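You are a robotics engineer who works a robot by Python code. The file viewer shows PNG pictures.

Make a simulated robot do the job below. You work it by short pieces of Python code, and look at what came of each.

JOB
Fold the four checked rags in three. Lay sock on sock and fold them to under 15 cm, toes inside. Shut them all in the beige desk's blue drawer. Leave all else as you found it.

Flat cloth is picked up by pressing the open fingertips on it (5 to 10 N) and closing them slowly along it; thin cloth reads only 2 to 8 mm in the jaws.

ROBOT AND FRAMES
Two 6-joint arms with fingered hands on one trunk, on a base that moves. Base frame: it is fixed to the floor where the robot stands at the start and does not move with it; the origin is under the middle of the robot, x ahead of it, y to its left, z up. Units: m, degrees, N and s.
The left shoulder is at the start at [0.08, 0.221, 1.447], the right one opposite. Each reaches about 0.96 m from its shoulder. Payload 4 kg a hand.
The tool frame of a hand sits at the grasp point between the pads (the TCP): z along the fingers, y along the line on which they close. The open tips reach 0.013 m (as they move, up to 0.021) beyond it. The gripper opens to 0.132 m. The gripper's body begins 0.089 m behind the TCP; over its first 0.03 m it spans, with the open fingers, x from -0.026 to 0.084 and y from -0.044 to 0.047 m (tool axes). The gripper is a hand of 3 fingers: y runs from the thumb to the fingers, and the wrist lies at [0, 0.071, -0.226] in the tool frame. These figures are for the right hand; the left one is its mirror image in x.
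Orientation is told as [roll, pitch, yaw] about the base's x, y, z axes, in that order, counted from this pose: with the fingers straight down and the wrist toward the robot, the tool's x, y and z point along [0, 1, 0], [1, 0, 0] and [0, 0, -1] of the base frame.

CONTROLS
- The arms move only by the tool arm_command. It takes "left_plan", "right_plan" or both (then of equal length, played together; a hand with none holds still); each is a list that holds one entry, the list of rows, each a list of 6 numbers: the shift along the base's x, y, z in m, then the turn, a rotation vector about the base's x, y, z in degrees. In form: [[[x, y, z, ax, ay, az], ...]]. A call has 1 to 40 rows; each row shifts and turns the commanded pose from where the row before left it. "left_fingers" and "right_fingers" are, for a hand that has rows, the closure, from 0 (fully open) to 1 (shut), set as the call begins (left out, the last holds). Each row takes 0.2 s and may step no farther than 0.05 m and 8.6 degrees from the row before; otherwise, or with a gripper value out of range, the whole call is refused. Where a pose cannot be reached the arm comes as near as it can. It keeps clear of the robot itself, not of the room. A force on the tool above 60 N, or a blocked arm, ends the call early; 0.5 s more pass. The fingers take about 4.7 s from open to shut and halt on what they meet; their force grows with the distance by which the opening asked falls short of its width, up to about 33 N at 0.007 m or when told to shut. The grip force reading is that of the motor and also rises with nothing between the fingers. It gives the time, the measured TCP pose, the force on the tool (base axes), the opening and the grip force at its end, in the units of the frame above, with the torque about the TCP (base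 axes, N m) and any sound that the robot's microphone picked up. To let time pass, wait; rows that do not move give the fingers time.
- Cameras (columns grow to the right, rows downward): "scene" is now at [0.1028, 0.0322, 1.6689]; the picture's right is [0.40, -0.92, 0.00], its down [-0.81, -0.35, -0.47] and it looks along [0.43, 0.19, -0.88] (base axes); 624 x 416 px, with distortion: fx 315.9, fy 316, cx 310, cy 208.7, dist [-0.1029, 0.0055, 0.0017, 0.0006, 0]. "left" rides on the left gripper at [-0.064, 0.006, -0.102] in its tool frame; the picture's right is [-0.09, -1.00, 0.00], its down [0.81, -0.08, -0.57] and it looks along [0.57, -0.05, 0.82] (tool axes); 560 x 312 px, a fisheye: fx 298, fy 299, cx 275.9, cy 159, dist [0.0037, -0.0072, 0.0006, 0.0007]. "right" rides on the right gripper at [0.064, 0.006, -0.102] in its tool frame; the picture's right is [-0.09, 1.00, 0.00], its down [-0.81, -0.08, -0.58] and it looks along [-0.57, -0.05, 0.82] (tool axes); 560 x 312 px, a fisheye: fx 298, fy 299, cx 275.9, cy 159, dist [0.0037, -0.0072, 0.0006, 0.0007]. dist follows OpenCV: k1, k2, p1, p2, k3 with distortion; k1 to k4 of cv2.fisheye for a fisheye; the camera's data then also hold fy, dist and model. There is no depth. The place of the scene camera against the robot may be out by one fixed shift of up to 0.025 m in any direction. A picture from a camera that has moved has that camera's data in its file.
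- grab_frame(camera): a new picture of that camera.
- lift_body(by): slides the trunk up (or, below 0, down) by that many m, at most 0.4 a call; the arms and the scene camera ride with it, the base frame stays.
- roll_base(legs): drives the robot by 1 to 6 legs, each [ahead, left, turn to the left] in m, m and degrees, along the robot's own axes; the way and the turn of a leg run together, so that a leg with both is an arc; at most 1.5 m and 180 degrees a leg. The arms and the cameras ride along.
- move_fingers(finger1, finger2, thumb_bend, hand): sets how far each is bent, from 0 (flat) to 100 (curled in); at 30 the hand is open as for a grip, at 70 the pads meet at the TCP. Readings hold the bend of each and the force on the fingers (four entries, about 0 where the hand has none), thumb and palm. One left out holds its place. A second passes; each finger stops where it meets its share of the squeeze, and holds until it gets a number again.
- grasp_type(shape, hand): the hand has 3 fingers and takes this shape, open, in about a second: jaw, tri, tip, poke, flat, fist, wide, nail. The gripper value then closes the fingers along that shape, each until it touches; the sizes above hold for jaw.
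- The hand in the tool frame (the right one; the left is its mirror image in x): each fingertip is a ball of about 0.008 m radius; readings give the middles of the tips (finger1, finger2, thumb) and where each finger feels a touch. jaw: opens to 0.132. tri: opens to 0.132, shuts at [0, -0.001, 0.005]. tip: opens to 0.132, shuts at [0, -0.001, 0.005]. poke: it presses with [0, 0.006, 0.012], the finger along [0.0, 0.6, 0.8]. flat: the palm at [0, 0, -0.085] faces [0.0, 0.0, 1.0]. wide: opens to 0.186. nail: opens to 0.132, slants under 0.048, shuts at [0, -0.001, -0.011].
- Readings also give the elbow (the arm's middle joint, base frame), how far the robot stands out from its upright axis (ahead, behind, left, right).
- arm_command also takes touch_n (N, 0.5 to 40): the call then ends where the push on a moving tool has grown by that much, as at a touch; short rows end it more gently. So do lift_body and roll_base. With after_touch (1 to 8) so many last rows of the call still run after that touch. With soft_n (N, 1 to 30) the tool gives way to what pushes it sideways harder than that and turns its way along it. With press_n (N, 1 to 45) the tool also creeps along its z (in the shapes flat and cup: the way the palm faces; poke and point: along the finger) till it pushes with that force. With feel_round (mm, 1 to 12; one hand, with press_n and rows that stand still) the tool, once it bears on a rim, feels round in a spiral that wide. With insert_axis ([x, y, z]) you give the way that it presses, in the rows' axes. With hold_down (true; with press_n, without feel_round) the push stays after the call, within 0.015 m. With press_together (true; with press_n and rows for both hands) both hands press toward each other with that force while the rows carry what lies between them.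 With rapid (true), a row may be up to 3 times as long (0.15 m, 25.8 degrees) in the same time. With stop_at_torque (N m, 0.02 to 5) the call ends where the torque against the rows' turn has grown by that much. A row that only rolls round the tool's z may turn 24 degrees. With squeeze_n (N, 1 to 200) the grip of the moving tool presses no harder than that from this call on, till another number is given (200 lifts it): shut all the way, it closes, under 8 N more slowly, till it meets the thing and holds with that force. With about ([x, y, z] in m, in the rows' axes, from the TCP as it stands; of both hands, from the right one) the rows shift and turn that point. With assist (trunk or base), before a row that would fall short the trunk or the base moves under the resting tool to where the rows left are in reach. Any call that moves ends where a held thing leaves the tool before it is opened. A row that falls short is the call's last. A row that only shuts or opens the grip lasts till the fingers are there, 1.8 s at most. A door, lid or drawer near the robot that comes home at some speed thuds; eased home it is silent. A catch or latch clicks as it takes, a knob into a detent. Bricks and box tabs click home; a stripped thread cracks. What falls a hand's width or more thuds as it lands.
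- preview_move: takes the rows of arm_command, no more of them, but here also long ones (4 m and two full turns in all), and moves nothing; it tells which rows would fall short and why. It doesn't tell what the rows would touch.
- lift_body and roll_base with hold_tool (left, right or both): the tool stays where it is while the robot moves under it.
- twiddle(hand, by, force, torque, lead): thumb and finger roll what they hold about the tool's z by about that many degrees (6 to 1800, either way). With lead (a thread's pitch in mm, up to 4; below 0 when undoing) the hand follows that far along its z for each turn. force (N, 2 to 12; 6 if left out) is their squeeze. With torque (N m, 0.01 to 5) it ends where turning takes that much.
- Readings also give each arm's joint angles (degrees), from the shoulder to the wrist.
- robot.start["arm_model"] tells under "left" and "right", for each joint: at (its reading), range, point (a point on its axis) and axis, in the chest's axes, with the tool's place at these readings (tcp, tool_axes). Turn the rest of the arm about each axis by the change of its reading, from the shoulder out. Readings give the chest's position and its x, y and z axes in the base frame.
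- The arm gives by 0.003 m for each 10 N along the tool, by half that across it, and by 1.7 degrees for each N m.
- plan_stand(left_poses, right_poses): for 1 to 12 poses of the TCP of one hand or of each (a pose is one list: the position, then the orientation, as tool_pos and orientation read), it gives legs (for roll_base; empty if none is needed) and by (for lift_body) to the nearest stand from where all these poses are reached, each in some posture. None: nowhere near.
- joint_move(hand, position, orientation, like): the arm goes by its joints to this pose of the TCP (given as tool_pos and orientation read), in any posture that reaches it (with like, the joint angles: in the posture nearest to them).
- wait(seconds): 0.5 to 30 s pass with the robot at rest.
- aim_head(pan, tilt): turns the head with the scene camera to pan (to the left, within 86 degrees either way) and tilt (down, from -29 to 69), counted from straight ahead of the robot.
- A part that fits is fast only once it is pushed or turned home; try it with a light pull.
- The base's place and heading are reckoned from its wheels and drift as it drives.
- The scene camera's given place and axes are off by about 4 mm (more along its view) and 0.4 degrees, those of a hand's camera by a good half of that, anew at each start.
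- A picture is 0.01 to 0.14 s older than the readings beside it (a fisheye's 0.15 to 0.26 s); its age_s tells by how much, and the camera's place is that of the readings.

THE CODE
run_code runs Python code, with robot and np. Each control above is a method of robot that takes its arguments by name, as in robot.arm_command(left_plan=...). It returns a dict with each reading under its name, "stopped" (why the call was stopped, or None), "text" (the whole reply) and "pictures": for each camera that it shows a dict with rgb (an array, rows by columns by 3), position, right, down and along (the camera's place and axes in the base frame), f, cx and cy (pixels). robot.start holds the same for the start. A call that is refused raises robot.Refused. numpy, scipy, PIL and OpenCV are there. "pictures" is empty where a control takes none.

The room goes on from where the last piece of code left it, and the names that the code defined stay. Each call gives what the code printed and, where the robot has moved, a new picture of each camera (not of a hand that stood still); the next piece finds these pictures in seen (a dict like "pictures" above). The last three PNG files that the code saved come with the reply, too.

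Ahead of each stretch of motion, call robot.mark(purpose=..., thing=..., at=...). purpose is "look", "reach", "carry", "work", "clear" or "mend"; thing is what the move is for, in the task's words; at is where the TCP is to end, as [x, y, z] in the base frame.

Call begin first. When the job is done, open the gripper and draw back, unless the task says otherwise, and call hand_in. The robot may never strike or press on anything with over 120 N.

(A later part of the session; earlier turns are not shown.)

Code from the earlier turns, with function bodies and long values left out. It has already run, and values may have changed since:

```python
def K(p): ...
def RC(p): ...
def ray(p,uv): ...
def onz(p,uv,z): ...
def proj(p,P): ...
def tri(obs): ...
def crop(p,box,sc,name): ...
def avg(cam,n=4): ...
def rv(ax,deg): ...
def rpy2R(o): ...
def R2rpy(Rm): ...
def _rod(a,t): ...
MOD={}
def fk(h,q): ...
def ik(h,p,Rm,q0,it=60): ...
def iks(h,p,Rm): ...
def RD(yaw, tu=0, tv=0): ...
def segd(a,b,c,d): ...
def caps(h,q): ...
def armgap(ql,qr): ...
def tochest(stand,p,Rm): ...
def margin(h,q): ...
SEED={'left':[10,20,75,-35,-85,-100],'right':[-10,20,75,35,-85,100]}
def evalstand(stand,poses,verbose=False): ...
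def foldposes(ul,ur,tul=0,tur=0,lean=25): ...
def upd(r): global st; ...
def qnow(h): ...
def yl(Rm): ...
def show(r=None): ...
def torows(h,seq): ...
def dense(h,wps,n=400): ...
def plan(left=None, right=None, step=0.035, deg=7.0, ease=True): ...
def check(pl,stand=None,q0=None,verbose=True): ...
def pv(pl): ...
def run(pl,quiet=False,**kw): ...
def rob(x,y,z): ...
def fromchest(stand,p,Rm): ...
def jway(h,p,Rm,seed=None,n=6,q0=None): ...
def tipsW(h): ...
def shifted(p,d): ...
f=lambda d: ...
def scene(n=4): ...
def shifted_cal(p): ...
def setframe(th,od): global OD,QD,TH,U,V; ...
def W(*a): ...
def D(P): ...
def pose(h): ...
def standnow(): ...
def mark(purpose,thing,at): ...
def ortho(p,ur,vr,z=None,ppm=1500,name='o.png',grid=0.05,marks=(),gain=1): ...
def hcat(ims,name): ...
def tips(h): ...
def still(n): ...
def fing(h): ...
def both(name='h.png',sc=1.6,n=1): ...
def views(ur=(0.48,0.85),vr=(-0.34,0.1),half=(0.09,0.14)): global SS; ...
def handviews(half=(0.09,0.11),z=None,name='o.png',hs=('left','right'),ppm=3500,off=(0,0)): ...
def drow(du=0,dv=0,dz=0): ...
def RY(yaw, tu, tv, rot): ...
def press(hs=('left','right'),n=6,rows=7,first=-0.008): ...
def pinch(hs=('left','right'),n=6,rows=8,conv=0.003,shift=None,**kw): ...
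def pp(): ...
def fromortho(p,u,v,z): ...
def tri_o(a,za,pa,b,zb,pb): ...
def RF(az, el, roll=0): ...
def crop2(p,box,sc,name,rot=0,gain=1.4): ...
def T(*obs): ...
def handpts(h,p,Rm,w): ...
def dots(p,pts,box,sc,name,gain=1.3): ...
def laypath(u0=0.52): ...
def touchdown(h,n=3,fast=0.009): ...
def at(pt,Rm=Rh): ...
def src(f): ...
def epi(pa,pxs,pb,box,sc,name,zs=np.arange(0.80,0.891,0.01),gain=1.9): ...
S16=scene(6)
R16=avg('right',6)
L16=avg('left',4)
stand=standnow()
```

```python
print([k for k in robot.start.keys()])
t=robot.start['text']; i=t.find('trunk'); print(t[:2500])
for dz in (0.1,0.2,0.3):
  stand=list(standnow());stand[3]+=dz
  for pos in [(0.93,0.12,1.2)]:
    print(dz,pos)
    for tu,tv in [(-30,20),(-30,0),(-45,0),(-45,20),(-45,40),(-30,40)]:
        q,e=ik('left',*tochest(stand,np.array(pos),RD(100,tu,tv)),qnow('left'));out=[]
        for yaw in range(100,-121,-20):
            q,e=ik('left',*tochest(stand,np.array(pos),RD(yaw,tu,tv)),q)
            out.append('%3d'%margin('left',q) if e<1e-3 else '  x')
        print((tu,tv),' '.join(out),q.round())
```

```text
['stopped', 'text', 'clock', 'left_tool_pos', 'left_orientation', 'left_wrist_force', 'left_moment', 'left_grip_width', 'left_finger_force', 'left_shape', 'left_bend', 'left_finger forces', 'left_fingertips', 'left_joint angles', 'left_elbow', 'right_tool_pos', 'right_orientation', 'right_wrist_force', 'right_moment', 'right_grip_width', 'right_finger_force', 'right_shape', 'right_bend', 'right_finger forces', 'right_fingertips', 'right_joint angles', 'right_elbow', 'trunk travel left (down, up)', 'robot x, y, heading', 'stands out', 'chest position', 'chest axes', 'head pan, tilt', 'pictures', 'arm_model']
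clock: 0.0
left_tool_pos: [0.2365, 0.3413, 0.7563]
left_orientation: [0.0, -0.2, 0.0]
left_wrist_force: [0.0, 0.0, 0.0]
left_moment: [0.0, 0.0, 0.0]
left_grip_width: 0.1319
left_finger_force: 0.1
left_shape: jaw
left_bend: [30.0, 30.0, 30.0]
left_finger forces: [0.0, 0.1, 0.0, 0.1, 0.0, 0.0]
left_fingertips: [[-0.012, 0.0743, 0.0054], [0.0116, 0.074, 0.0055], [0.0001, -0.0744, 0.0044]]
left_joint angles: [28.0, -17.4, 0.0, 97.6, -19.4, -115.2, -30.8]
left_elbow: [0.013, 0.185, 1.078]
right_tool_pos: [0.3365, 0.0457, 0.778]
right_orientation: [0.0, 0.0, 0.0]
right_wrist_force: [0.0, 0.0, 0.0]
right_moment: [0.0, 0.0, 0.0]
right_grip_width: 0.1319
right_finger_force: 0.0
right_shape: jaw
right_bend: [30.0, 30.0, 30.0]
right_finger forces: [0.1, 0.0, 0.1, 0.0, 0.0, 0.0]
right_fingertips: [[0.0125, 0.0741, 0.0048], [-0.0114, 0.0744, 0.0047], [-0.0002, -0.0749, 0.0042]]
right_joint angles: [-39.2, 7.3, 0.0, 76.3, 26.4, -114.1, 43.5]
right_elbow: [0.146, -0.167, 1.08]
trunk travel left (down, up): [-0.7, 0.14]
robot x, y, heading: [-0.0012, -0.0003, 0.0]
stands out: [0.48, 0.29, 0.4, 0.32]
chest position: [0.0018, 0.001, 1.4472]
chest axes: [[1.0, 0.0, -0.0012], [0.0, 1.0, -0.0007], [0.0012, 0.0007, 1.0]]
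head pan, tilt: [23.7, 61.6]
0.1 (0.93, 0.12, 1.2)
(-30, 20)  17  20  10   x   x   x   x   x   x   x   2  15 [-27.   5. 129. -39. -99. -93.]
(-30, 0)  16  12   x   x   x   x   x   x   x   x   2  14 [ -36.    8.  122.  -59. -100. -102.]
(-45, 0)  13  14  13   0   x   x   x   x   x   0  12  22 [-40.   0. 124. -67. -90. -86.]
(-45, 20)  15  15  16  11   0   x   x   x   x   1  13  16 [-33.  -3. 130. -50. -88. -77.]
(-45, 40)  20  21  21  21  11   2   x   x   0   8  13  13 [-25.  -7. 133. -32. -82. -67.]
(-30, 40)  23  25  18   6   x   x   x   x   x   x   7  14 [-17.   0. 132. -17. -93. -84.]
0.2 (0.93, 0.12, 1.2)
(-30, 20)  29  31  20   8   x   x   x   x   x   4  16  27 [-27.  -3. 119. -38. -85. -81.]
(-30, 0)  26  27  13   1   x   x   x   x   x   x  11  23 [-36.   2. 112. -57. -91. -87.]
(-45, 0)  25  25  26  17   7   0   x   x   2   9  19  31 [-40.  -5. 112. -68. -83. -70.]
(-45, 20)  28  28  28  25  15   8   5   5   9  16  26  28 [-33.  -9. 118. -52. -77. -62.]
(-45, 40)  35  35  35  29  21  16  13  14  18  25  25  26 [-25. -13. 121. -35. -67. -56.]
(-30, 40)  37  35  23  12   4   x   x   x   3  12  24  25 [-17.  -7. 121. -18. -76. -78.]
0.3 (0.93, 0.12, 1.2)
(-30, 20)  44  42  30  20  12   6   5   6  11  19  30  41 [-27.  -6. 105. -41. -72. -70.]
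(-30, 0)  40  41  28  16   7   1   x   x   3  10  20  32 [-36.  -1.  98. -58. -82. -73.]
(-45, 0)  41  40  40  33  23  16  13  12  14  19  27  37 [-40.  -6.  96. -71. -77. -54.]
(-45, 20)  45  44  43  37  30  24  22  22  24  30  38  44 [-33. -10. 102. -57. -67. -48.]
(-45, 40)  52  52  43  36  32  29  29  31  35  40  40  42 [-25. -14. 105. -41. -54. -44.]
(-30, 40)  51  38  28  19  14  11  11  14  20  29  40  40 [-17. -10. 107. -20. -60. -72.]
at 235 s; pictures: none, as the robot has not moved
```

```python
print(standnow(),SEED)
FS=[0.20,-0.124,0,1.447]
pL0=np.array([0.9305,0.150,1.2407]);c2=np.array([0.935,0.124,1.010])-pL0
res=[]
for rot in (30,40,50,60,70):
  for u in (0.75,0.8,0.85,0.9):
    for v in (-0.15,-0.05,0.05):
      for z in (1.18,1.22):
        pL=np.array([u,v,z]);RL=rv([0,0,1],rot)@RD(100,-30,20)
        ql,e=ik('left',*tochest(FS,pL,RL),qnow('left'))
        if e>1e-3: continue
        pc=pL+rv([0,0,1],rot)@c2
        for off in (0,15):
          for el in (15,30):
            az=rot-60+off
            qr,e=ik('right',*tochest(FS,pc,RF(az,el,90)),qnow('right'))
            if e>1e-3: continue
            qr2,e=ik('right',*tochest(FS,pc-0.06*RF(az,el,90)[:,2],RF(az,el,90)),qr)
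            if e>1e-3: continue
            res.append((min(margin('left',ql),margin('right',qr),margin('right',qr2)),rot,u,v,z,off,el,round(armgap(ql,qr),3),ql.round(),qr.round()))
res.sort(key=lambda x:-x[0])
for x in res[:25]: print(x)
```

```text
(0.40386556494330594, 0.062123766489127256, -0.34973729184961094, 1.4472) {'left': [-10, 20, 75, 35, -85, 100], 'right': [-10, 20, 75, 35, -85, 100]}
(np.float64(19.770998351572104), 40, 0.9, -0.05, 1.22, 15, 30, np.float64(0.019), array([-16.,  28., 112.,   3., -71., 152.]), array([-39.,  34.,  52., -68., -87., -18.]))
(np.float64(18.709843193571515), 50, 0.9, 0.05, 1.22, 15, 30, np.float64(-0.006), array([ -7.,  27., 115.,   2., -72., 153.]), array([-45.,  46.,  31., -69., -79., -11.]))
(np.float64(18.13889058936502), 50, 0.85, 0.05, 1.18, 15, 30, np.float64(0.008), array([ -8.,  17., 122.,   1., -70., 154.]), array([-48.,  38.,  38., -69., -82.,  -9.]))
(np.float64(18.03815258923953), 50, 0.85, 0.05, 1.22, 15, 30, np.float64(-0.001), array([ -8.,  21., 124.,   1., -77., 154.]), array([-48.,  36.,  50., -68., -86., -18.]))
(np.float64(16.00502088501284), 40, 0.85, -0.05, 1.22, 15, 30, np.float64(0.017), array([-18.,  23., 121.,   1., -75., 154.]), array([-42.,  27.,  65., -68., -92., -22.]))
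(np.float64(15.584494282870935), 50, 0.8, 0.05, 1.18, 15, 30, np.float64(0.014), array([ -9.,  11., 131.,  -0., -73., 155.]), array([-52.,  30.,  53., -68., -88., -14.]))
(np.float64(13.679070766990037), 50, 0.8, 0.05, 1.22, 15, 30, np.float64(-0.003), array([ -9.,  16., 133.,  -0., -80., 155.]), array([-52.,  29.,  62., -67., -91., -21.]))
(np.float64(12.975323429571347), 40, 0.85, 0.05, 1.22, 15, 30, np.float64(-0.009), array([ -4.,  21., 125.,  15., -78., 146.]), array([-49.,  44.,  35., -66., -93.,  -7.]))
(np.float64(11.682634621092689), 40, 0.9, -0.15, 1.22, 15, 30, np.float64(0.043), array([-27.,  33., 104.,  -8., -68., 160.]), array([-30.,  23.,  71., -67., -82., -28.]))
(np.float64(11.172590969550427), 40, 0.8, -0.05, 1.22, 15, 30, np.float64(0.013), array([-20.,  18., 130.,  -1., -79., 155.]), array([-46.,  20.,  75., -68., -97., -23.]))
(np.float64(10.42611830010486), 40, 0.85, -0.15, 1.22, 15, 30, np.float64(0.036), array([-30.,  28., 113., -10., -72., 162.]), array([-33.,  16.,  81., -67., -86., -30.]))
(np.float64(10.352334045357452), 50, 0.9, -0.05, 1.22, 15, 30, np.float64(0.025), array([-20.,  29., 110., -10., -71., 162.]), array([-37.,  29.,  62., -67., -78., -26.]))
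(np.float64(9.780413174035715), 50, 0.85, -0.05, 1.22, 15, 30, np.float64(0.02), array([-22.,  24., 119., -12., -75., 162.]), array([-40.,  22.,  73., -66., -82., -29.]))
(np.float64(9.691304428537194), 60, 0.85, 0.05, 1.22, 0, 30, np.float64(-0.026), array([-12.,  23., 122., -13., -77., 162.]), array([-49.,  41.,  40., -67., -89., -11.]))
(np.float64(9.680776793117616), 60, 0.8, 0.05, 1.22, 0, 30, np.float64(-0.021), array([-14.,  17., 131., -14., -81., 162.]), array([-53.,  33.,  55., -67., -95., -16.]))
(np.float64(9.24872677228953), 50, 0.9, -0.05, 1.18, 15, 30, np.float64(0.033), array([-20.,  26., 108., -11., -65., 163.]), array([-37.,  30.,  52., -69., -75., -19.]))
(np.float64(9.11180203761998), 40, 0.8, -0.15, 1.22, 15, 30, np.float64(0.028), array([-33.,  23., 122., -14., -76., 163.]), array([-37.,   9.,  90., -67., -90., -31.]))
(np.float64(9.094525335904251), 50, 0.8, -0.05, 1.22, 15, 30, np.float64(0.013), array([-25.,  19., 128., -15., -79., 163.]), array([-44.,  15.,  82., -67., -87., -30.]))
(np.float64(8.392413921650757), 50, 0.85, -0.05, 1.18, 15, 30, np.float64(0.034), array([-22.,  20., 117., -13., -69., 164.]), array([-40.,  22.,  65., -68., -79., -22.]))
(np.float64(8.285915522360284), 60, 0.9, 0.05, 1.18, 15, 30, np.float64(0.009), array([-11.,  24., 111., -12., -66., 164.]), array([-43.,  42.,  32., -72., -67., -11.]))
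(np.float64(8.245914830316195), 50, 0.75, -0.05, 1.22, 15, 30, np.float64(0.006), array([-28.,  15., 136., -18., -83., 164.]), array([-49.,  10.,  89., -67., -92., -30.]))
(np.float64(8.201971566730208), 60, 0.85, 0.05, 1.18, 15, 30, np.float64(0.017), array([-12.,  18., 121., -13., -70., 164.]), array([-46.,  31.,  51., -69., -73., -19.]))
(np.float64(7.867981969848955), 60, 0.8, 0.05, 1.18, 15, 30, np.float64(0.019), array([-14.,  12., 129., -15., -74., 164.]), array([-50.,  24.,  62., -68., -79., -21.]))
(np.float64(7.729318753777733), 40, 0.8, 0.05, 1.22, 15, 30, np.float64(-0.006), array([ -4.,  16., 134.,  14., -81., 147.]), array([ -53.,   35.,   51.,  -66., -100.,  -12.]))
(np.float64(7.690884234790985), 40, 0.75, -0.15, 1.22, 15, 30, np.float64(0.019), array([-38.,  19., 129., -17., -80., 164.]), array([-41.,   3.,  97., -68., -94., -30.]))
at 235 s; pictures: none, as the robot has not moved
```

```python
for dz in (0,0.1):
  stand=[0.20,-0.124,0,1.447+dz]
  for pos in [(0.8,-0.03,1.21),(0.87,-0.03,1.21),(0.87,0.08,1.21),(0.93,0.0,1.21)]:
    print(dz,pos)
    for tu,tv in [(-30,40),(-45,20),(-45,40),(-55,30),(-60,45)]:
        q,e=ik('left',*tochest(stand,np.array(pos),RD(100,tu,tv)),qnow('left'));out=[]
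        for yaw in range(100,-81,-20):
            q,e=ik('left',*tochest(stand,np.array(pos),RD(yaw,tu,tv)),q)
            out.append('%3d'%margin('left',q) if e<1e-3 else '  x')
        print((tu,tv),' '.join(out),q.round())
```

```text
0 (0.8, -0.03, 1.21)
(-30, 40)  26  25  12   0   x   x   x   x   x   x [  -7.   29.  122.   -4. -115.  -60.]
(-45, 20)  17  19  10   x   x   x   x   x   x   x [ -20.   24.  125.  -38. -115.  -66.]
(-45, 40)  20  22  24  11   x   x   x   x   x   x [ -11.   21.  128.  -12. -115.  -51.]
(-55, 30)  16  17  18  13   1   x   x   x   x   0 [ -19.   17.  130.  -29. -114.  -51.]
(-60, 45)  19  19  19  19  17   7   0   x   x   6 [ -15.   12.  133.  -16. -109.  -36.]
0 (0.87, -0.03, 1.21)
(-30, 40)  39  27  14   2   x   x   x   x   x   x [  -6.   36.  106.   -4. -115.  -60.]
(-45, 20)  29  27  14   1   x   x   x   x   x   x [ -17.   30.  112.  -34. -115.  -63.]
(-45, 40)  33  35  26  13   2   x   x   x   x   x [  -9.   28.  115.  -10. -115.  -51.]
(-55, 30)  28  30  29  16   5   x   x   x   x   6 [ -16.   24.  117.  -27. -109.  -50.]
(-60, 45)  31  31  32  31  19  10   4   2   4  11 [ -12.   20.  120.  -14. -104.  -36.]
0 (0.87, 0.08, 1.21)
(-30, 40)  30  18   6   x   x   x   x   x   x   x [   7.   36.  106.    1. -115.  -69.]
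(-45, 20)  32  20   7   x   x   x   x   x   x   1 [  -3.   28.  116.  -26. -113.  -72.]
(-45, 40)  37  29  17   5   x   x   x   x   x   x [   5.   28.  116.   -3. -115.  -60.]
(-55, 30)  31  33  20   9   x   x   x   x   x   8 [  -1.   22.  121.  -18. -106.  -59.]
(-60, 45)  33  35  32  21  11   4   0   x   3  12 [   3.   19.  122.   -4. -103.  -47.]
0 (0.93, 0.0, 1.21)
(-30, 40)  39  26  14   3   x   x   x   x   x   x [  -2.   42.   92.   -2. -115.  -62.]
(-45, 20)  42  28  15   4   x   x   x   x   x   5 [ -12.   36.  101.  -30. -109.  -64.]
(-45, 40)  45  39  26  14   4   x   x   x   x   5 [  -5.   34.  103.   -7. -110.  -53.]
(-55, 30)  40  42  29  17   7   0   x   x   3  12 [ -10.   30.  107.  -23. -103.  -51.]
(-60, 45)  42  43  42  30  20  12   7   6   9  16 [ -7.  26. 109. -11. -99. -39.]
0.1 (0.8, -0.03, 1.21)
(-30, 40)  35  28  16   4   x   x   x   x   x   x [  -7.   17.  116.   -4. -115.  -58.]
(-45, 20)  25  26  21   8   x   x   x   x   x   6 [ -20.   12.  120.  -33. -108.  -56.]
(-45, 40)  30  32  29  17   7   0   x   x   1   9 [ -11.    9.  123.  -10. -105.  -47.]
(-55, 30)  27  27  27  24  14   7   3   3   8  16 [-19.   6. 124. -27. -99. -42.]
(-60, 45)  31  31  30  29  27  20  16  14  17  21 [-15.   1. 125. -15. -91. -31.]
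0.1 (0.87, -0.03, 1.21)
(-30, 40)  43  30  18   6   x   x   x   x   x   3 [  -6.   26.  102.   -3. -112.  -59.]
(-45, 20)  37  36  23  11   2   x   x   x   1  11 [ -17.   21.  107.  -31. -104.  -55.]
(-45, 40)  42  44  31  19  10   4   0   1   5  13 [  -9.   18.  110.   -9. -101.  -48.]
(-55, 30)  38  39  37  26  16  10   6   7  12  20 [-16.  15. 112. -25. -95. -43.]
(-60, 45)  42  42  42  38  29  22  18  17  20  26 [-12.  11. 113. -14. -88. -33.]
0.1 (0.87, 0.08, 1.21)
(-30, 40)  32  19   8   x   x   x   x   x   x   3 [   7.   26.  102.    1. -111.  -70.]
(-45, 20)  39  26  14   4   x   x   x   x   4  15 [  -3.   18.  111.  -24. -100.  -66.]
(-45, 40)  45  32  20  10   2   x   x   x   4  14 [   5.   18.  110.   -3. -100.  -59.]
(-55, 30)  41  38  26  16   9   4   3   6  13  23 [ -1.  12. 115. -17. -91. -54.]
(-60, 45)  45  46  35  26  19  14  12  14  19  28 [  3.  10. 115.  -4. -87. -45.]
0.1 (0.93, 0.0, 1.21)
(-30, 40)  42  29  17   7   x   x   x   x   0   9 [  -2.   34.   88.   -2. -106.  -62.]
(-45, 20)  49  36  23  13   5   0   x   1   7  17 [-12.  27.  96. -28. -98. -57.]
(-45, 40)  55  42  30  19  11   6   4   5  10  18 [ -5.  26.  98.  -7. -96. -51.]
(-55, 30)  50  49  36  26  18  12  10  11  16  25 [-10.  22. 101. -22. -90. -46.]
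(-60, 45)  54  54  46  36  28  23  20  20  23  30 [ -7.  18. 103. -11. -84. -36.]
at 235 s; pictures: none, as the robot has not moved
```

```python
def aer(R):
    z=R[:,2];az=np.degrees(np.arctan2(z[1],z[0]));el=np.degrees(np.arcsin(-z[2]));B=RF(az,el,0)
    return np.round([az,el,np.degrees(np.arctan2(R[:,0]@B[:,1],R[:,0]@B[:,0]))],1)
def hang(R,h='left'):
    t=R[:,2]+(-R[:,0] if h=='left' else R[:,0]);t/=np.linalg.norm(t);ax=np.cross(t,[0,0,-1]);a=np.degrees(np.arccos(-t[2]))
    n=(rv(ax/np.linalg.norm(ax),a) if a>0.1 else np.eye(3))@R[:,1];return round(np.degrees(np.arctan2(n[1],n[0]))),round(a)
print(aer(pose('left')[1]),hang(pose('left')[1]))
FS=[0.20,-0.124,0,1.447]
for az,el in [(-33,45),(-25,30),(-20,20),(-15,12),(-30,12),(-10,25),(0,35)]:
    q=qnow('left');out=[]
    for roll in range(-60,-301,-20):
        q,e=ik('left',*tochest(FS,np.array([0.87,-0.03,1.21]),RF(az,el,roll)),q)
        out.append(('%3d'%margin('left',q) if e<1e-3 else '  x')+'/%4d'%hang(RF(az,el,roll))[0])
    print((az,el),' '.join(out))
for az,el in [(-33,45),(-25,30),(-20,20),(-15,12),(-30,12),(-10,25),(0,35)]:
    q=qnow('left');out=[]
    for roll in range(60,301,20):
        q,e=ik('left',*tochest(FS,np.array([0.87,-0.03,1.21]),RF(az,el,roll)),q)
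        out.append(('%3d'%margin('left',q) if e<1e-3 else '  x')+'/%4d'%hang(RF(az,el,roll))[0])
    print((az,el),' '.join(out))
```

```text
[-30.3  54.3  44. ] (118, 73)
(-33, 45)   x/-144   x/-130   x/-116   x/-102   x/ -87   x/ -70   x/ -52   x/ -32   x/ -10   x/  15   x/  43   x/  71   x/  99
(-25, 30)   x/-134   x/-121   x/-109   x/ -96   x/ -83   x/ -68   x/ -52   x/ -33   x/  -9   4/  18  15/  49  28/  81  32/ 112
(-20, 20)   x/-127   x/-116   x/-104   x/ -93   x/ -81   x/ -68   x/ -52   x/ -34   9/ -11  17/  18  28/  52  31/  88  31/ 122
(-15, 12)   x/-120   x/-110   x/-100   x/ -90   x/ -79   x/ -67   x/ -52   x/ -34  21/ -11  28/  18  29/  55  30/  95  31/ 132
(-30, 12)   x/-135   x/-125   x/-115   x/-105   x/ -94   x/ -82   x/ -67   x/ -49   x/ -26   x/   3   x/  40   x/  80   x/ 117
(-10, 25)   x/-118   x/-106   x/ -94   x/ -82   x/ -70   x/ -56   x/ -40   0/ -20   7/   3  17/  31  27/  63  27/  97  26/ 129
(0, 35)   x/-110   x/ -96   x/ -84   x/ -70   x/ -57   x/ -41   x/ -24   x/  -5   0/  18  11/  45  25/  75  26/ 105  25/ 135
(-33, 45)  24/  99  11/  71   x/  43   x/  15   x/ -10   x/ -32   x/ -52   x/ -70   x/ -87   5/-102  19/-116  28/-130  26/-144
(-25, 30)  32/ 112  28/  81  15/  49   4/  18   x/  -9   x/ -33   x/ -52   x/ -68   5/ -83  17/ -96  26/-109  25/-121  24/-134
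(-20, 20)  31/ 122  31/  88  28/  52  17/  18   9/ -11   4/ -34   3/ -52   7/ -68  15/ -81  25/ -93  25/-104  25/-116  26/-127
(-15, 12)  31/ 132  30/  95  29/  55  28/  18  21/ -11  16/ -34  15/ -52  17/ -67  24/ -79  26/ -90  27/-100  28/-110  29/-120
(-30, 12)  38/ 117  35/  80  26/  40  18/   3  13/ -26  11/ -49  13/ -67  19/ -82  25/ -94  24/-105  25/-115  26/-125  28/-135
(-10, 25)  26/ 129  27/  97  27/  63  17/  31   7/   3   0/ -20   x/ -40   x/ -56   6/ -70  15/ -82  27/ -94  28/-106  28/-118
(0, 35)  25/ 135  26/ 105  25/  75  11/  45   0/  18   x/  -5   x/ -24   x/ -41   x/ -57   0/ -70  11/ -84  24/ -96  32/-110
at 235 s; pictures: none, as the robot has not moved
```

```python
mark('carry','blue rag (to the free front of the desk)',(0.727,-0.038,1.24))
r=upd(robot.roll_base(legs=[[-0.177,0,0],[-0.02,-0.184,0]]));show(r);print(standnow())
pl=plan(left=[((0.79,-0.035,1.23),RF(-27,36,75)),((0.84,-0.03,1.22),RF(-21,19,125)),((0.87,-0.03,1.215),RF(-18,14,175))],
        right=[((0.69,-0.365,1.02),RF(57,15)),((0.73,-0.385,1.01),RF(59,15)),((0.76,-0.40,1.0),RF(60,15))])
check(pl);pv(pl)
```

```text
l [ 0.7274 -0.0377  1.2405] [100.1 -30.3  19.9] F [-0.4 -0.3  1.3] w 0.0 g 13.9 q [ -0.  17. 139.  53. -97. 133.]
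r [ 0.6558 -0.3471  1.0293] [-100.1  -33.5  -72.2] F [4.2 1.1 0.4] w 0.0359 g 0.0 q [ 38. -10.  98. 115. -95.  90.]
(0.2004881243245967, -0.12357110863504896, -0.550896301064645, 1.4472)
rows 21 {'left': {'margin': 9, 'err': 0.0, 'jump': 9, 'q': [-8.0, 18.0, 121.0, 9.0, -104.0, -2.0]}, 'right': {'margin': 16, 'err': 0.0002, 'jump': 2, 'q': [35.0, 12.0, 67.0, 114.0, -99.0, 83.0]}} gap 0.320 max u 0.887
every row is in reach
left fingertips at the last pose, as now bent (base frame): [[0.825, 0.283, 1.219], [0.824, 0.307, 1.216], [0.821, 0.294, 1.209]]
right fingertips at the last pose, as now bent (base frame): [[0.862, -0.094, 0.975], [0.839, -0.09, 0.974], [0.852, -0.08, 1.027]]
at 239 s; pictures: scene, right, left
```

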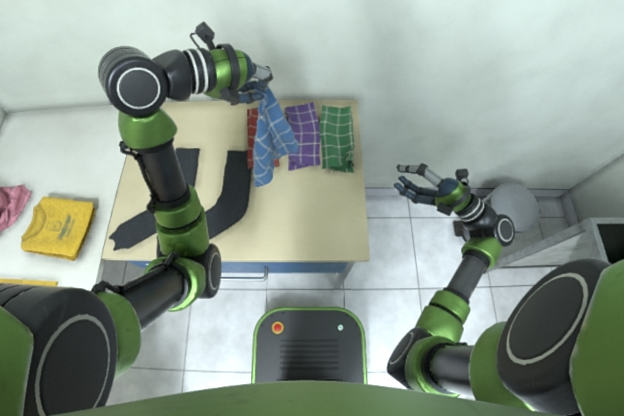

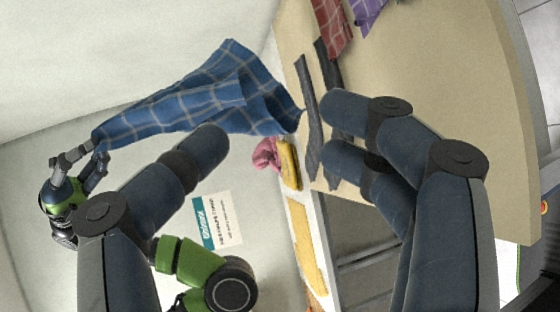

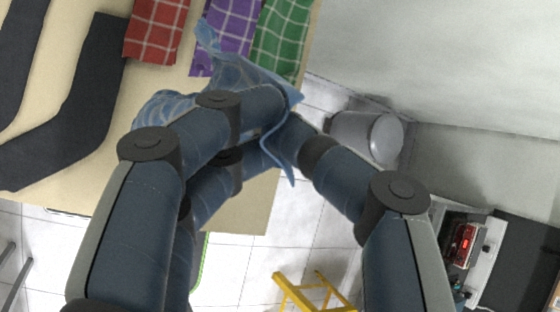

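```python
mark('reach','blue rag (second corner)',(0.76,-0.40,1.0))
r=run(pl)
import time
S17=scene(3);S17=scene(5);R17=avg('right',5);L17=avg('left',3)
crop2(S17,(200,20,400,220),5,'a.png',gain=1.4)
crop2(R17,(0,0,400,230),4,'b.png',gain=1.6)
```

```text
l [ 0.8694 -0.0283  1.2146] [-47.5 -67.2  50.3] F [-0.4 -1.1  2.5] w 0.0 g 14.0 q [  -8.   18.  122.    9. -105.   -2.]
r [ 0.7605 -0.3988  1.0003] [-98.3 -28.9 -72.8] F [3.3 1.4 0.5] w 0.0359 g 0.0 q [ 35.  12.  68. 114. -99.  83.]
at 251 s; pictures: scene, right, left, a.png, b.png
```

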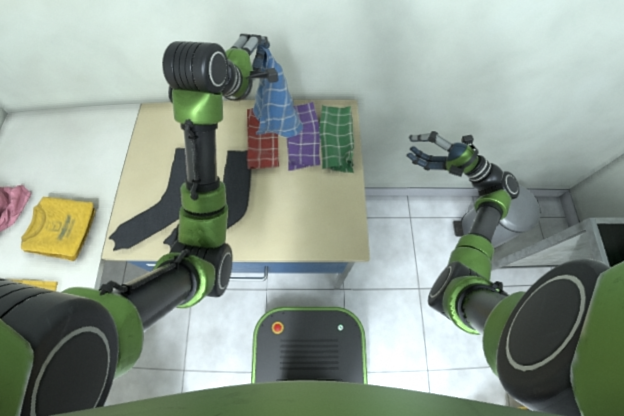

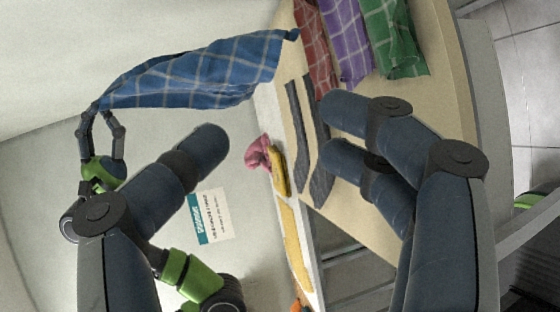

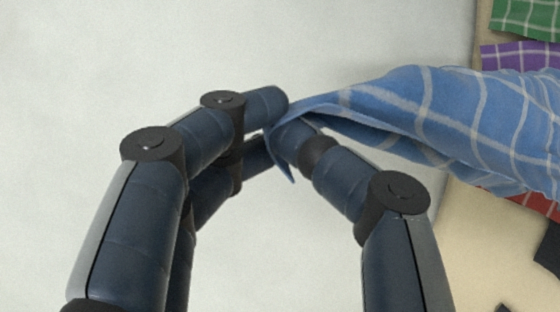

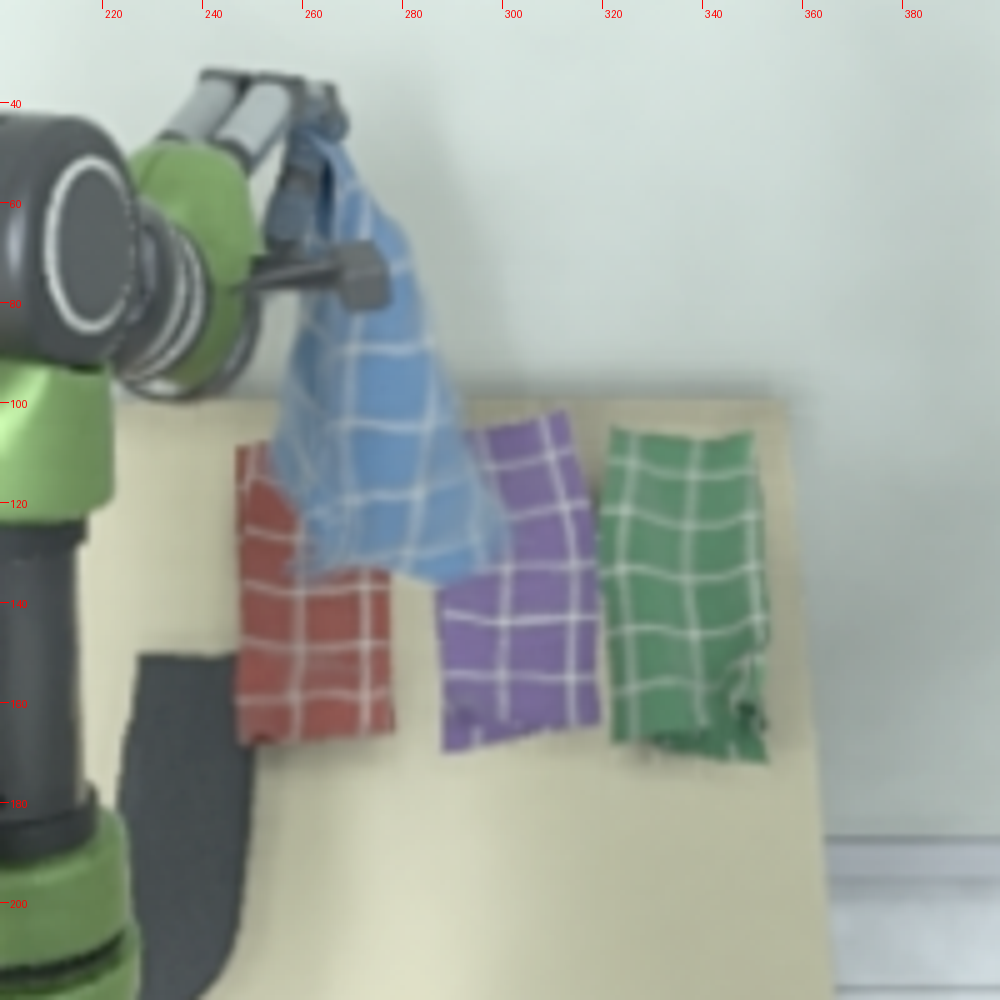

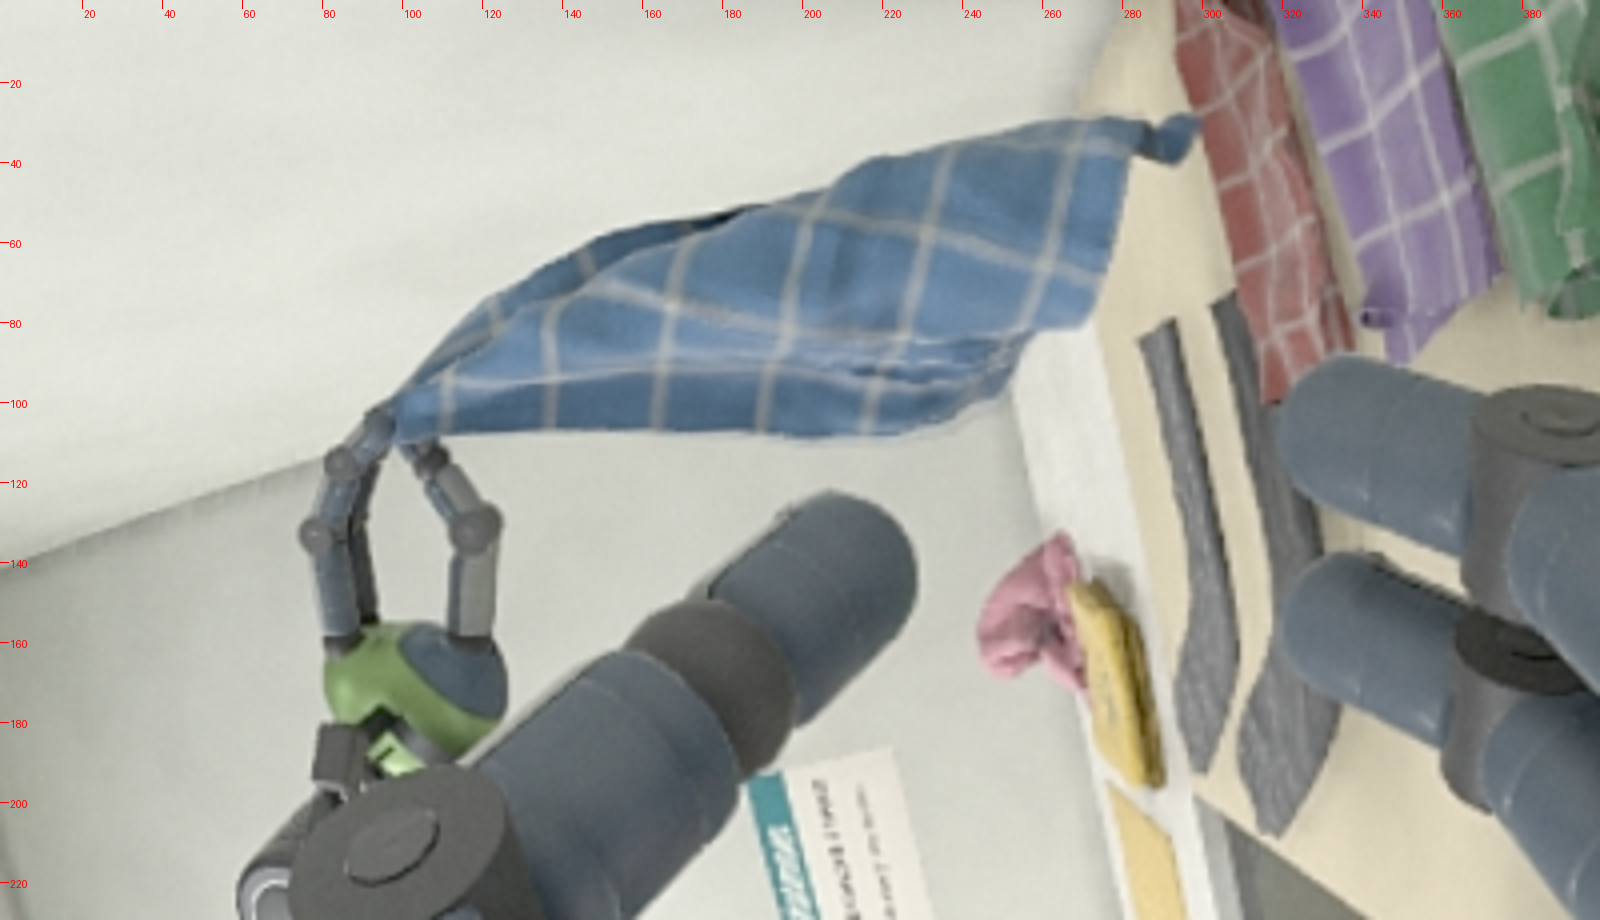

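```python
S17=scene(6);R17=avg('right',6);L17=avg('left',3)
crop2(S17,(235,70,320,150),12,'a.png',gain=1.4)
crop2(R17,(150,10,320,130),9,'b.png',gain=1.7)
print(hang(pose('left')[1]))
```

```text
(-49, 83)
at 251 s; pictures: a.png, b.png
```

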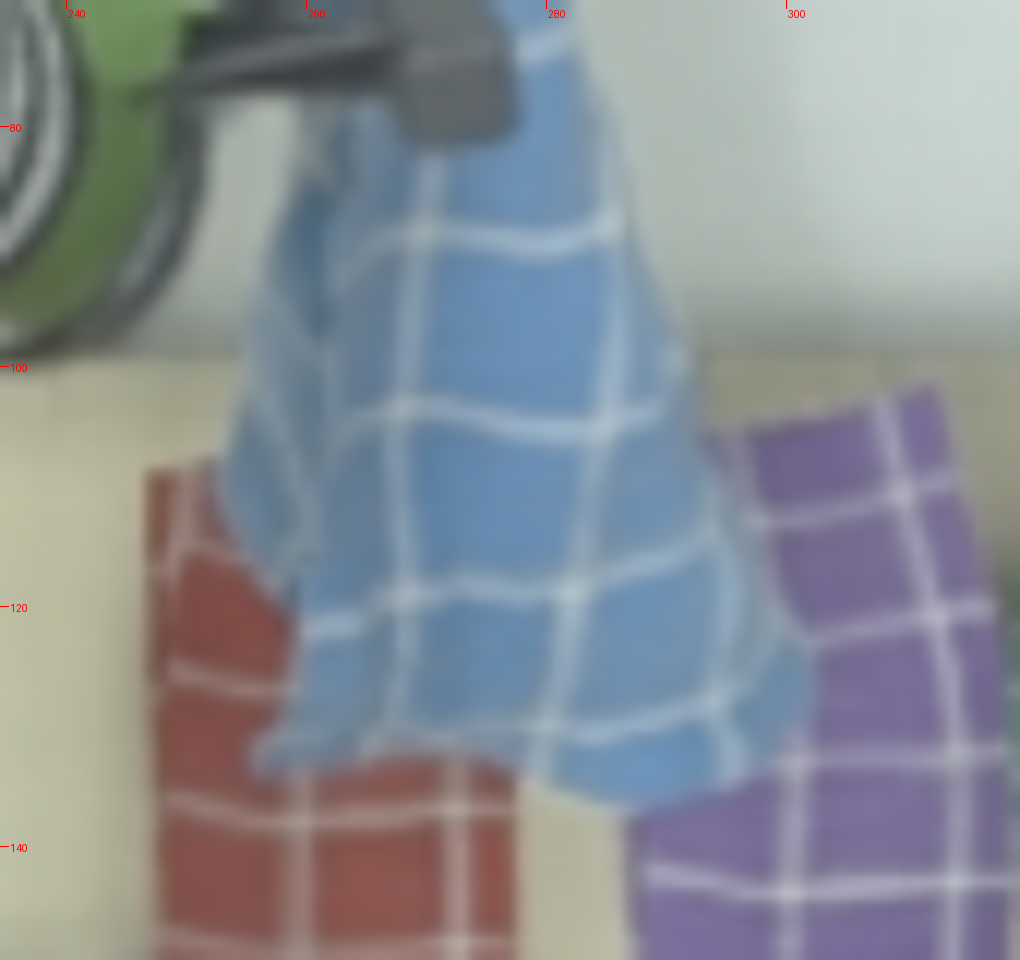

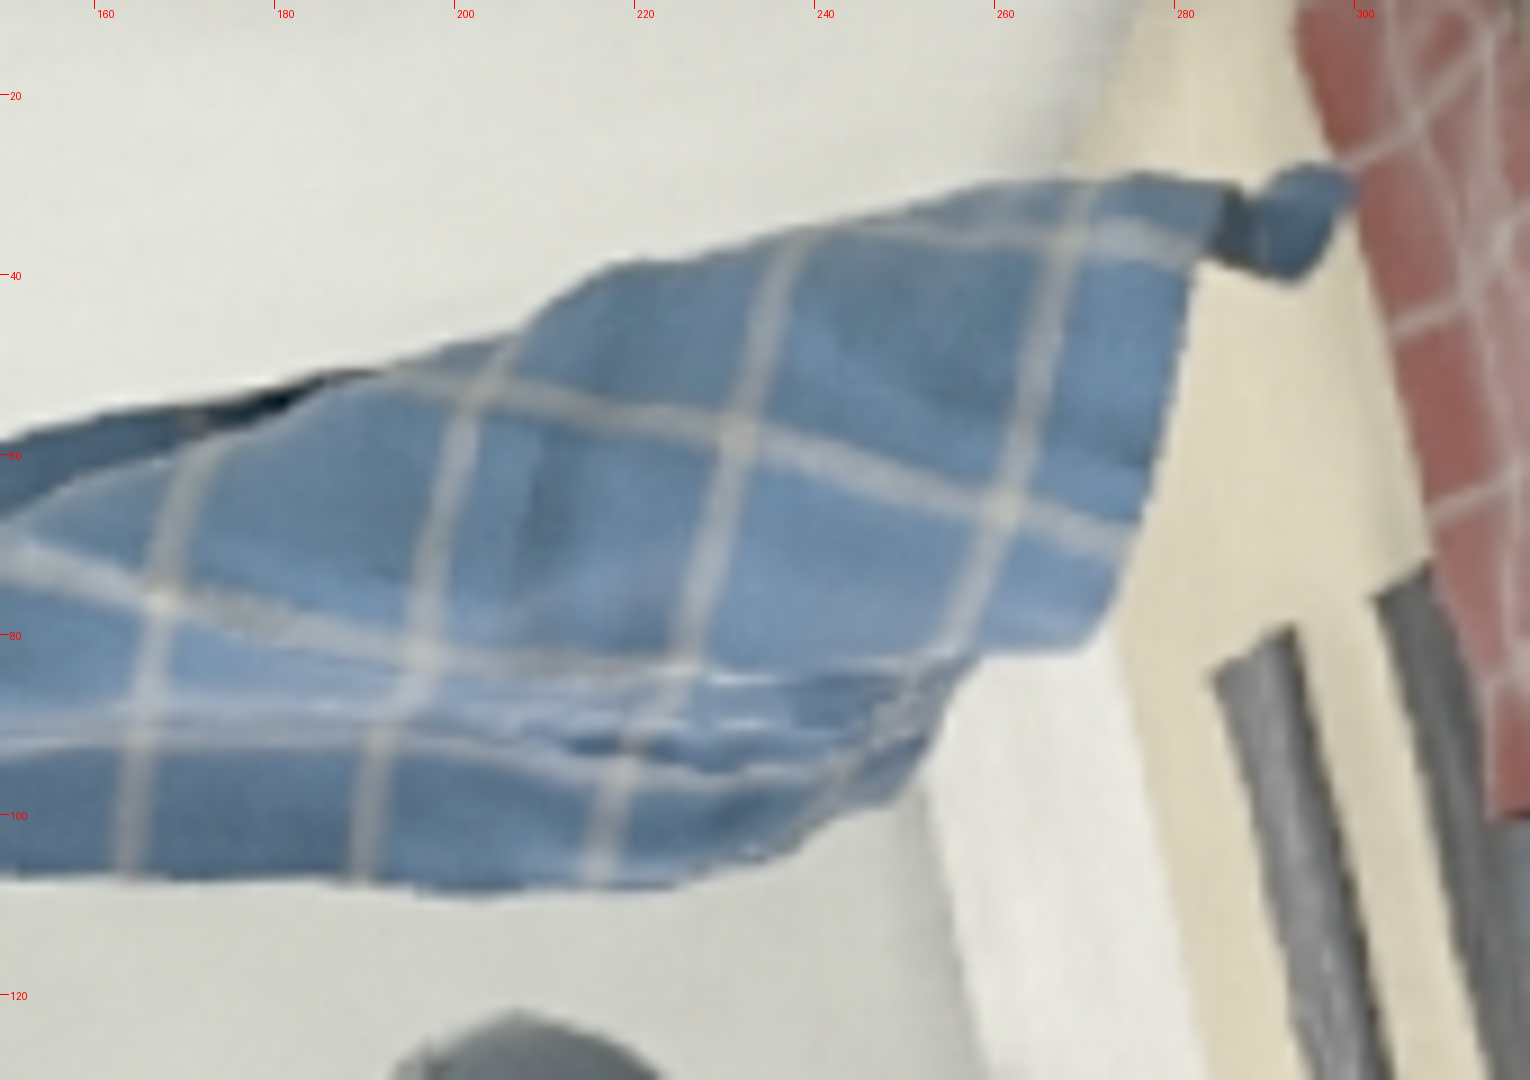

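```python
print(T((R17,(249,99)),(S17,(256,133))),T((R17,(242,97)),(S17,(267,131))),T((R17,(261,66)),(S17,(280,130))))
pl=plan(left=[((0.86,-0.03,1.215),RF(-12,19,135)),((0.85,-0.03,1.215),RF(-4,28,98))])
check(pl);print(hang(RF(-4,28,98)))
mark('work','blue rag (turn its second corner to the right hand)',(0.85,-0.03,1.215))
r=run(pl)
S18=scene(3)
```

```text
(array([0.8321, 0.0141, 0.9593]), [0.0006, 0.0006]) (array([ 0.8316, -0.018 ,  0.9724]), [0.0021, 0.0021]) (array([ 0.8683, -0.0493,  0.9333]), [0.0057, 0.0057])
rows 14 {'left': {'margin': 10, 'err': 0.0, 'jump': 6, 'q': [-6.0, 14.0, 125.0, 38.0, -84.0, 77.0]}} gap 0.322 max u 0.885
(73, 107)
l [ 0.8504 -0.031   1.2155] [ 73.5 -62.1   7.2] F [ 0.3 -0.1  2. ] w 0.0 g 14.0 q [ -6.  14. 125.  37. -84.  77.]
r [ 0.7603 -0.3986  1.0006] [-98.4 -29.  -72.8] F [3.5 1.5 0.4] w 0.0359 g 0.0 q [ 35.  12.  68. 114. -99.  83.]
at 257 s; pictures: scene, left
```

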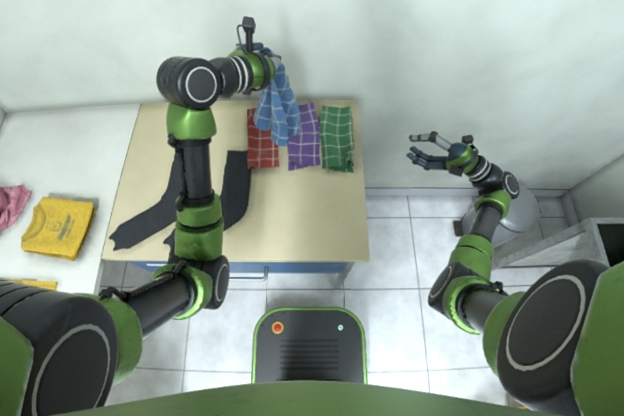

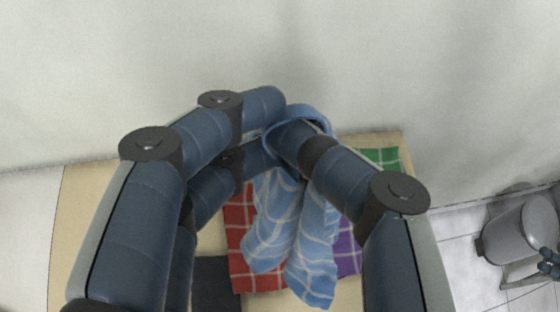

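```python
S18=scene(6);R18=avg('right',6);L18=avg('left',3)
crop2(S18,(225,30,325,160),8,'a.png',gain=1.4)
crop2(R18,(70,0,330,150),6,'b.png',gain=1.7)
crop2(L18,(0,0,560,312),2,'c.png',gain=1.5)
```

```text
at 258 s; pictures: a.png, b.png, c.png
```

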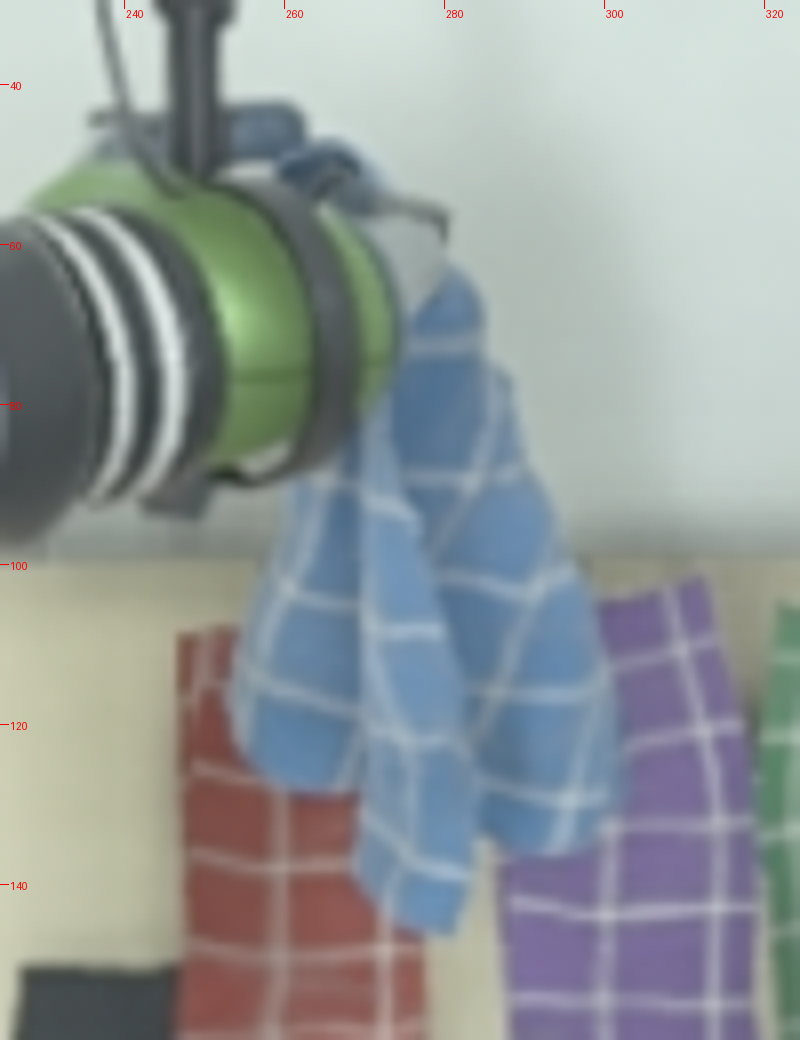

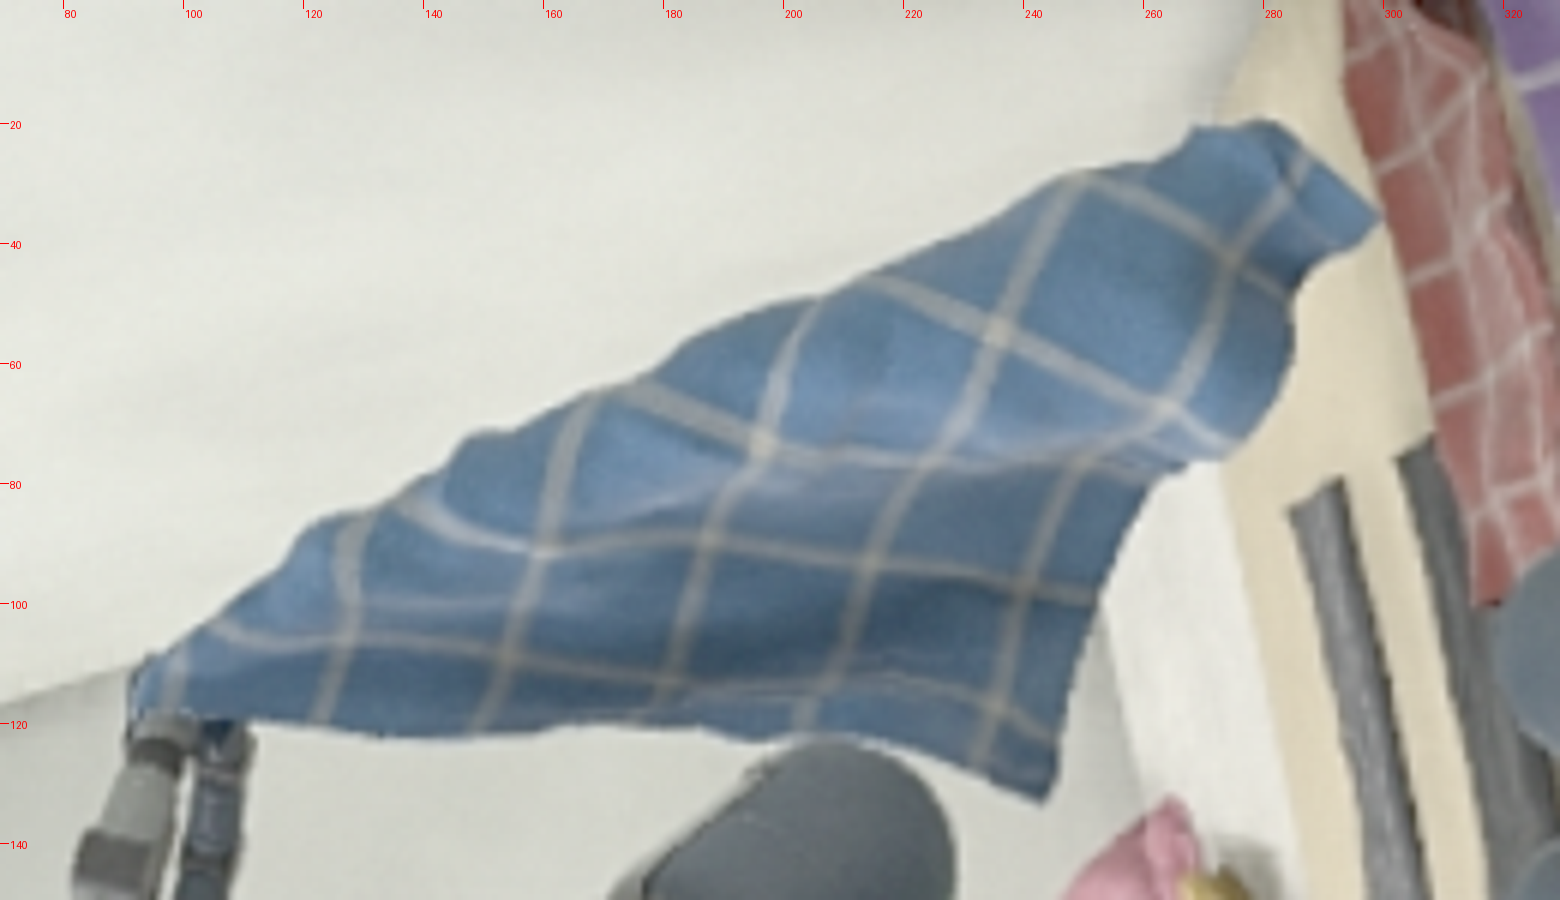

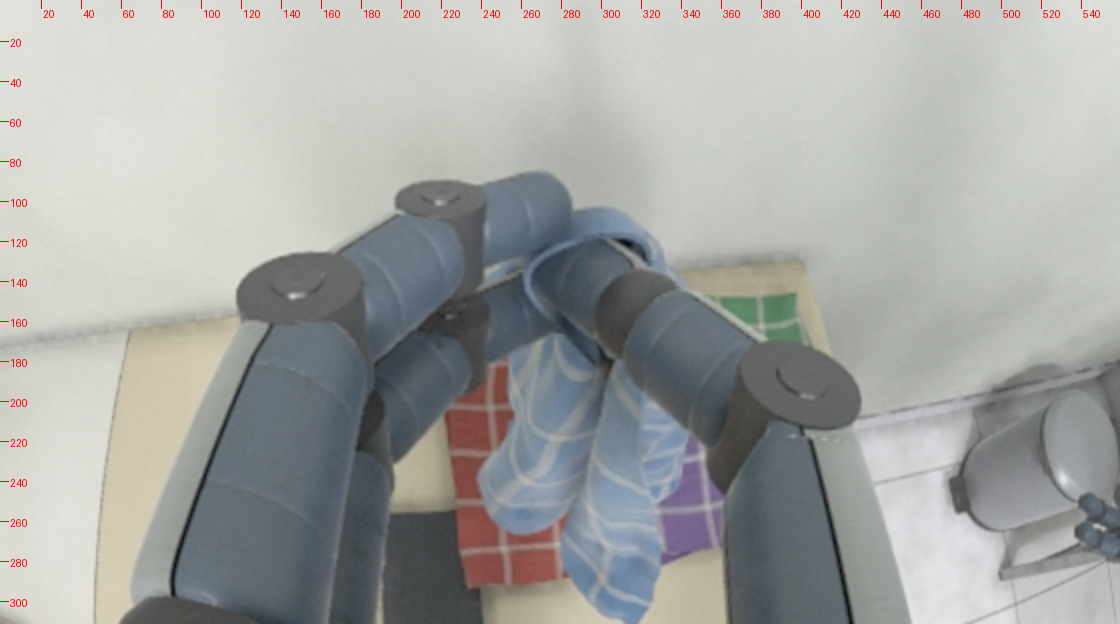

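```python
print('C4',T((R18,(243,133)),(S18,(281,146))),T((R18,(243,133)),(L18,(319,311))))
print('edge at last line',T((R18,(232,129)),(S18,(283,139))))
print('cross1',T((R18,(236,117)),(S18,(274.5,136))))
print('line1 bottom',T((R18,(245,122)),(S18,(273,143))))
print('edge at line 2',T((R18,(202,122)),(S18,(282,122))))
print('cross2',T((R18,(207,113)),(S18,(275,122))))
epi(R18,[(243,133),(232,129),(236,117),(240,97),(249,76),(202,122)],S18,(255,100,305,155),20,'a.png',zs=np.arange(0.93,1.03,0.002),gain=1.4)
crop2(L18,(230,160,360,312),7,'b.png')
```

```text
C4 (array([ 0.7717, -0.0588,  0.9865]), [0.0016, 0.0016]) (array([ 0.7741, -0.0591,  0.9874]), [0.0011, 0.0011])
edge at last line (array([ 0.7815, -0.0651,  1.0024]), [0.001, 0.001])
cross1 (array([ 0.7997, -0.0415,  0.9912]), [0.0011, 0.0011])
line1 bottom (array([ 0.7883, -0.0365,  0.9777]), [0.0021, 0.0021])
edge at line 2 (array([ 0.8018, -0.0654,  1.0448]), [0.0006, 0.0006])
cross2 (array([ 0.8137, -0.0467,  1.0339]), [0.0028, 0.0028])
at 258 s; pictures: a.png, b.png
```

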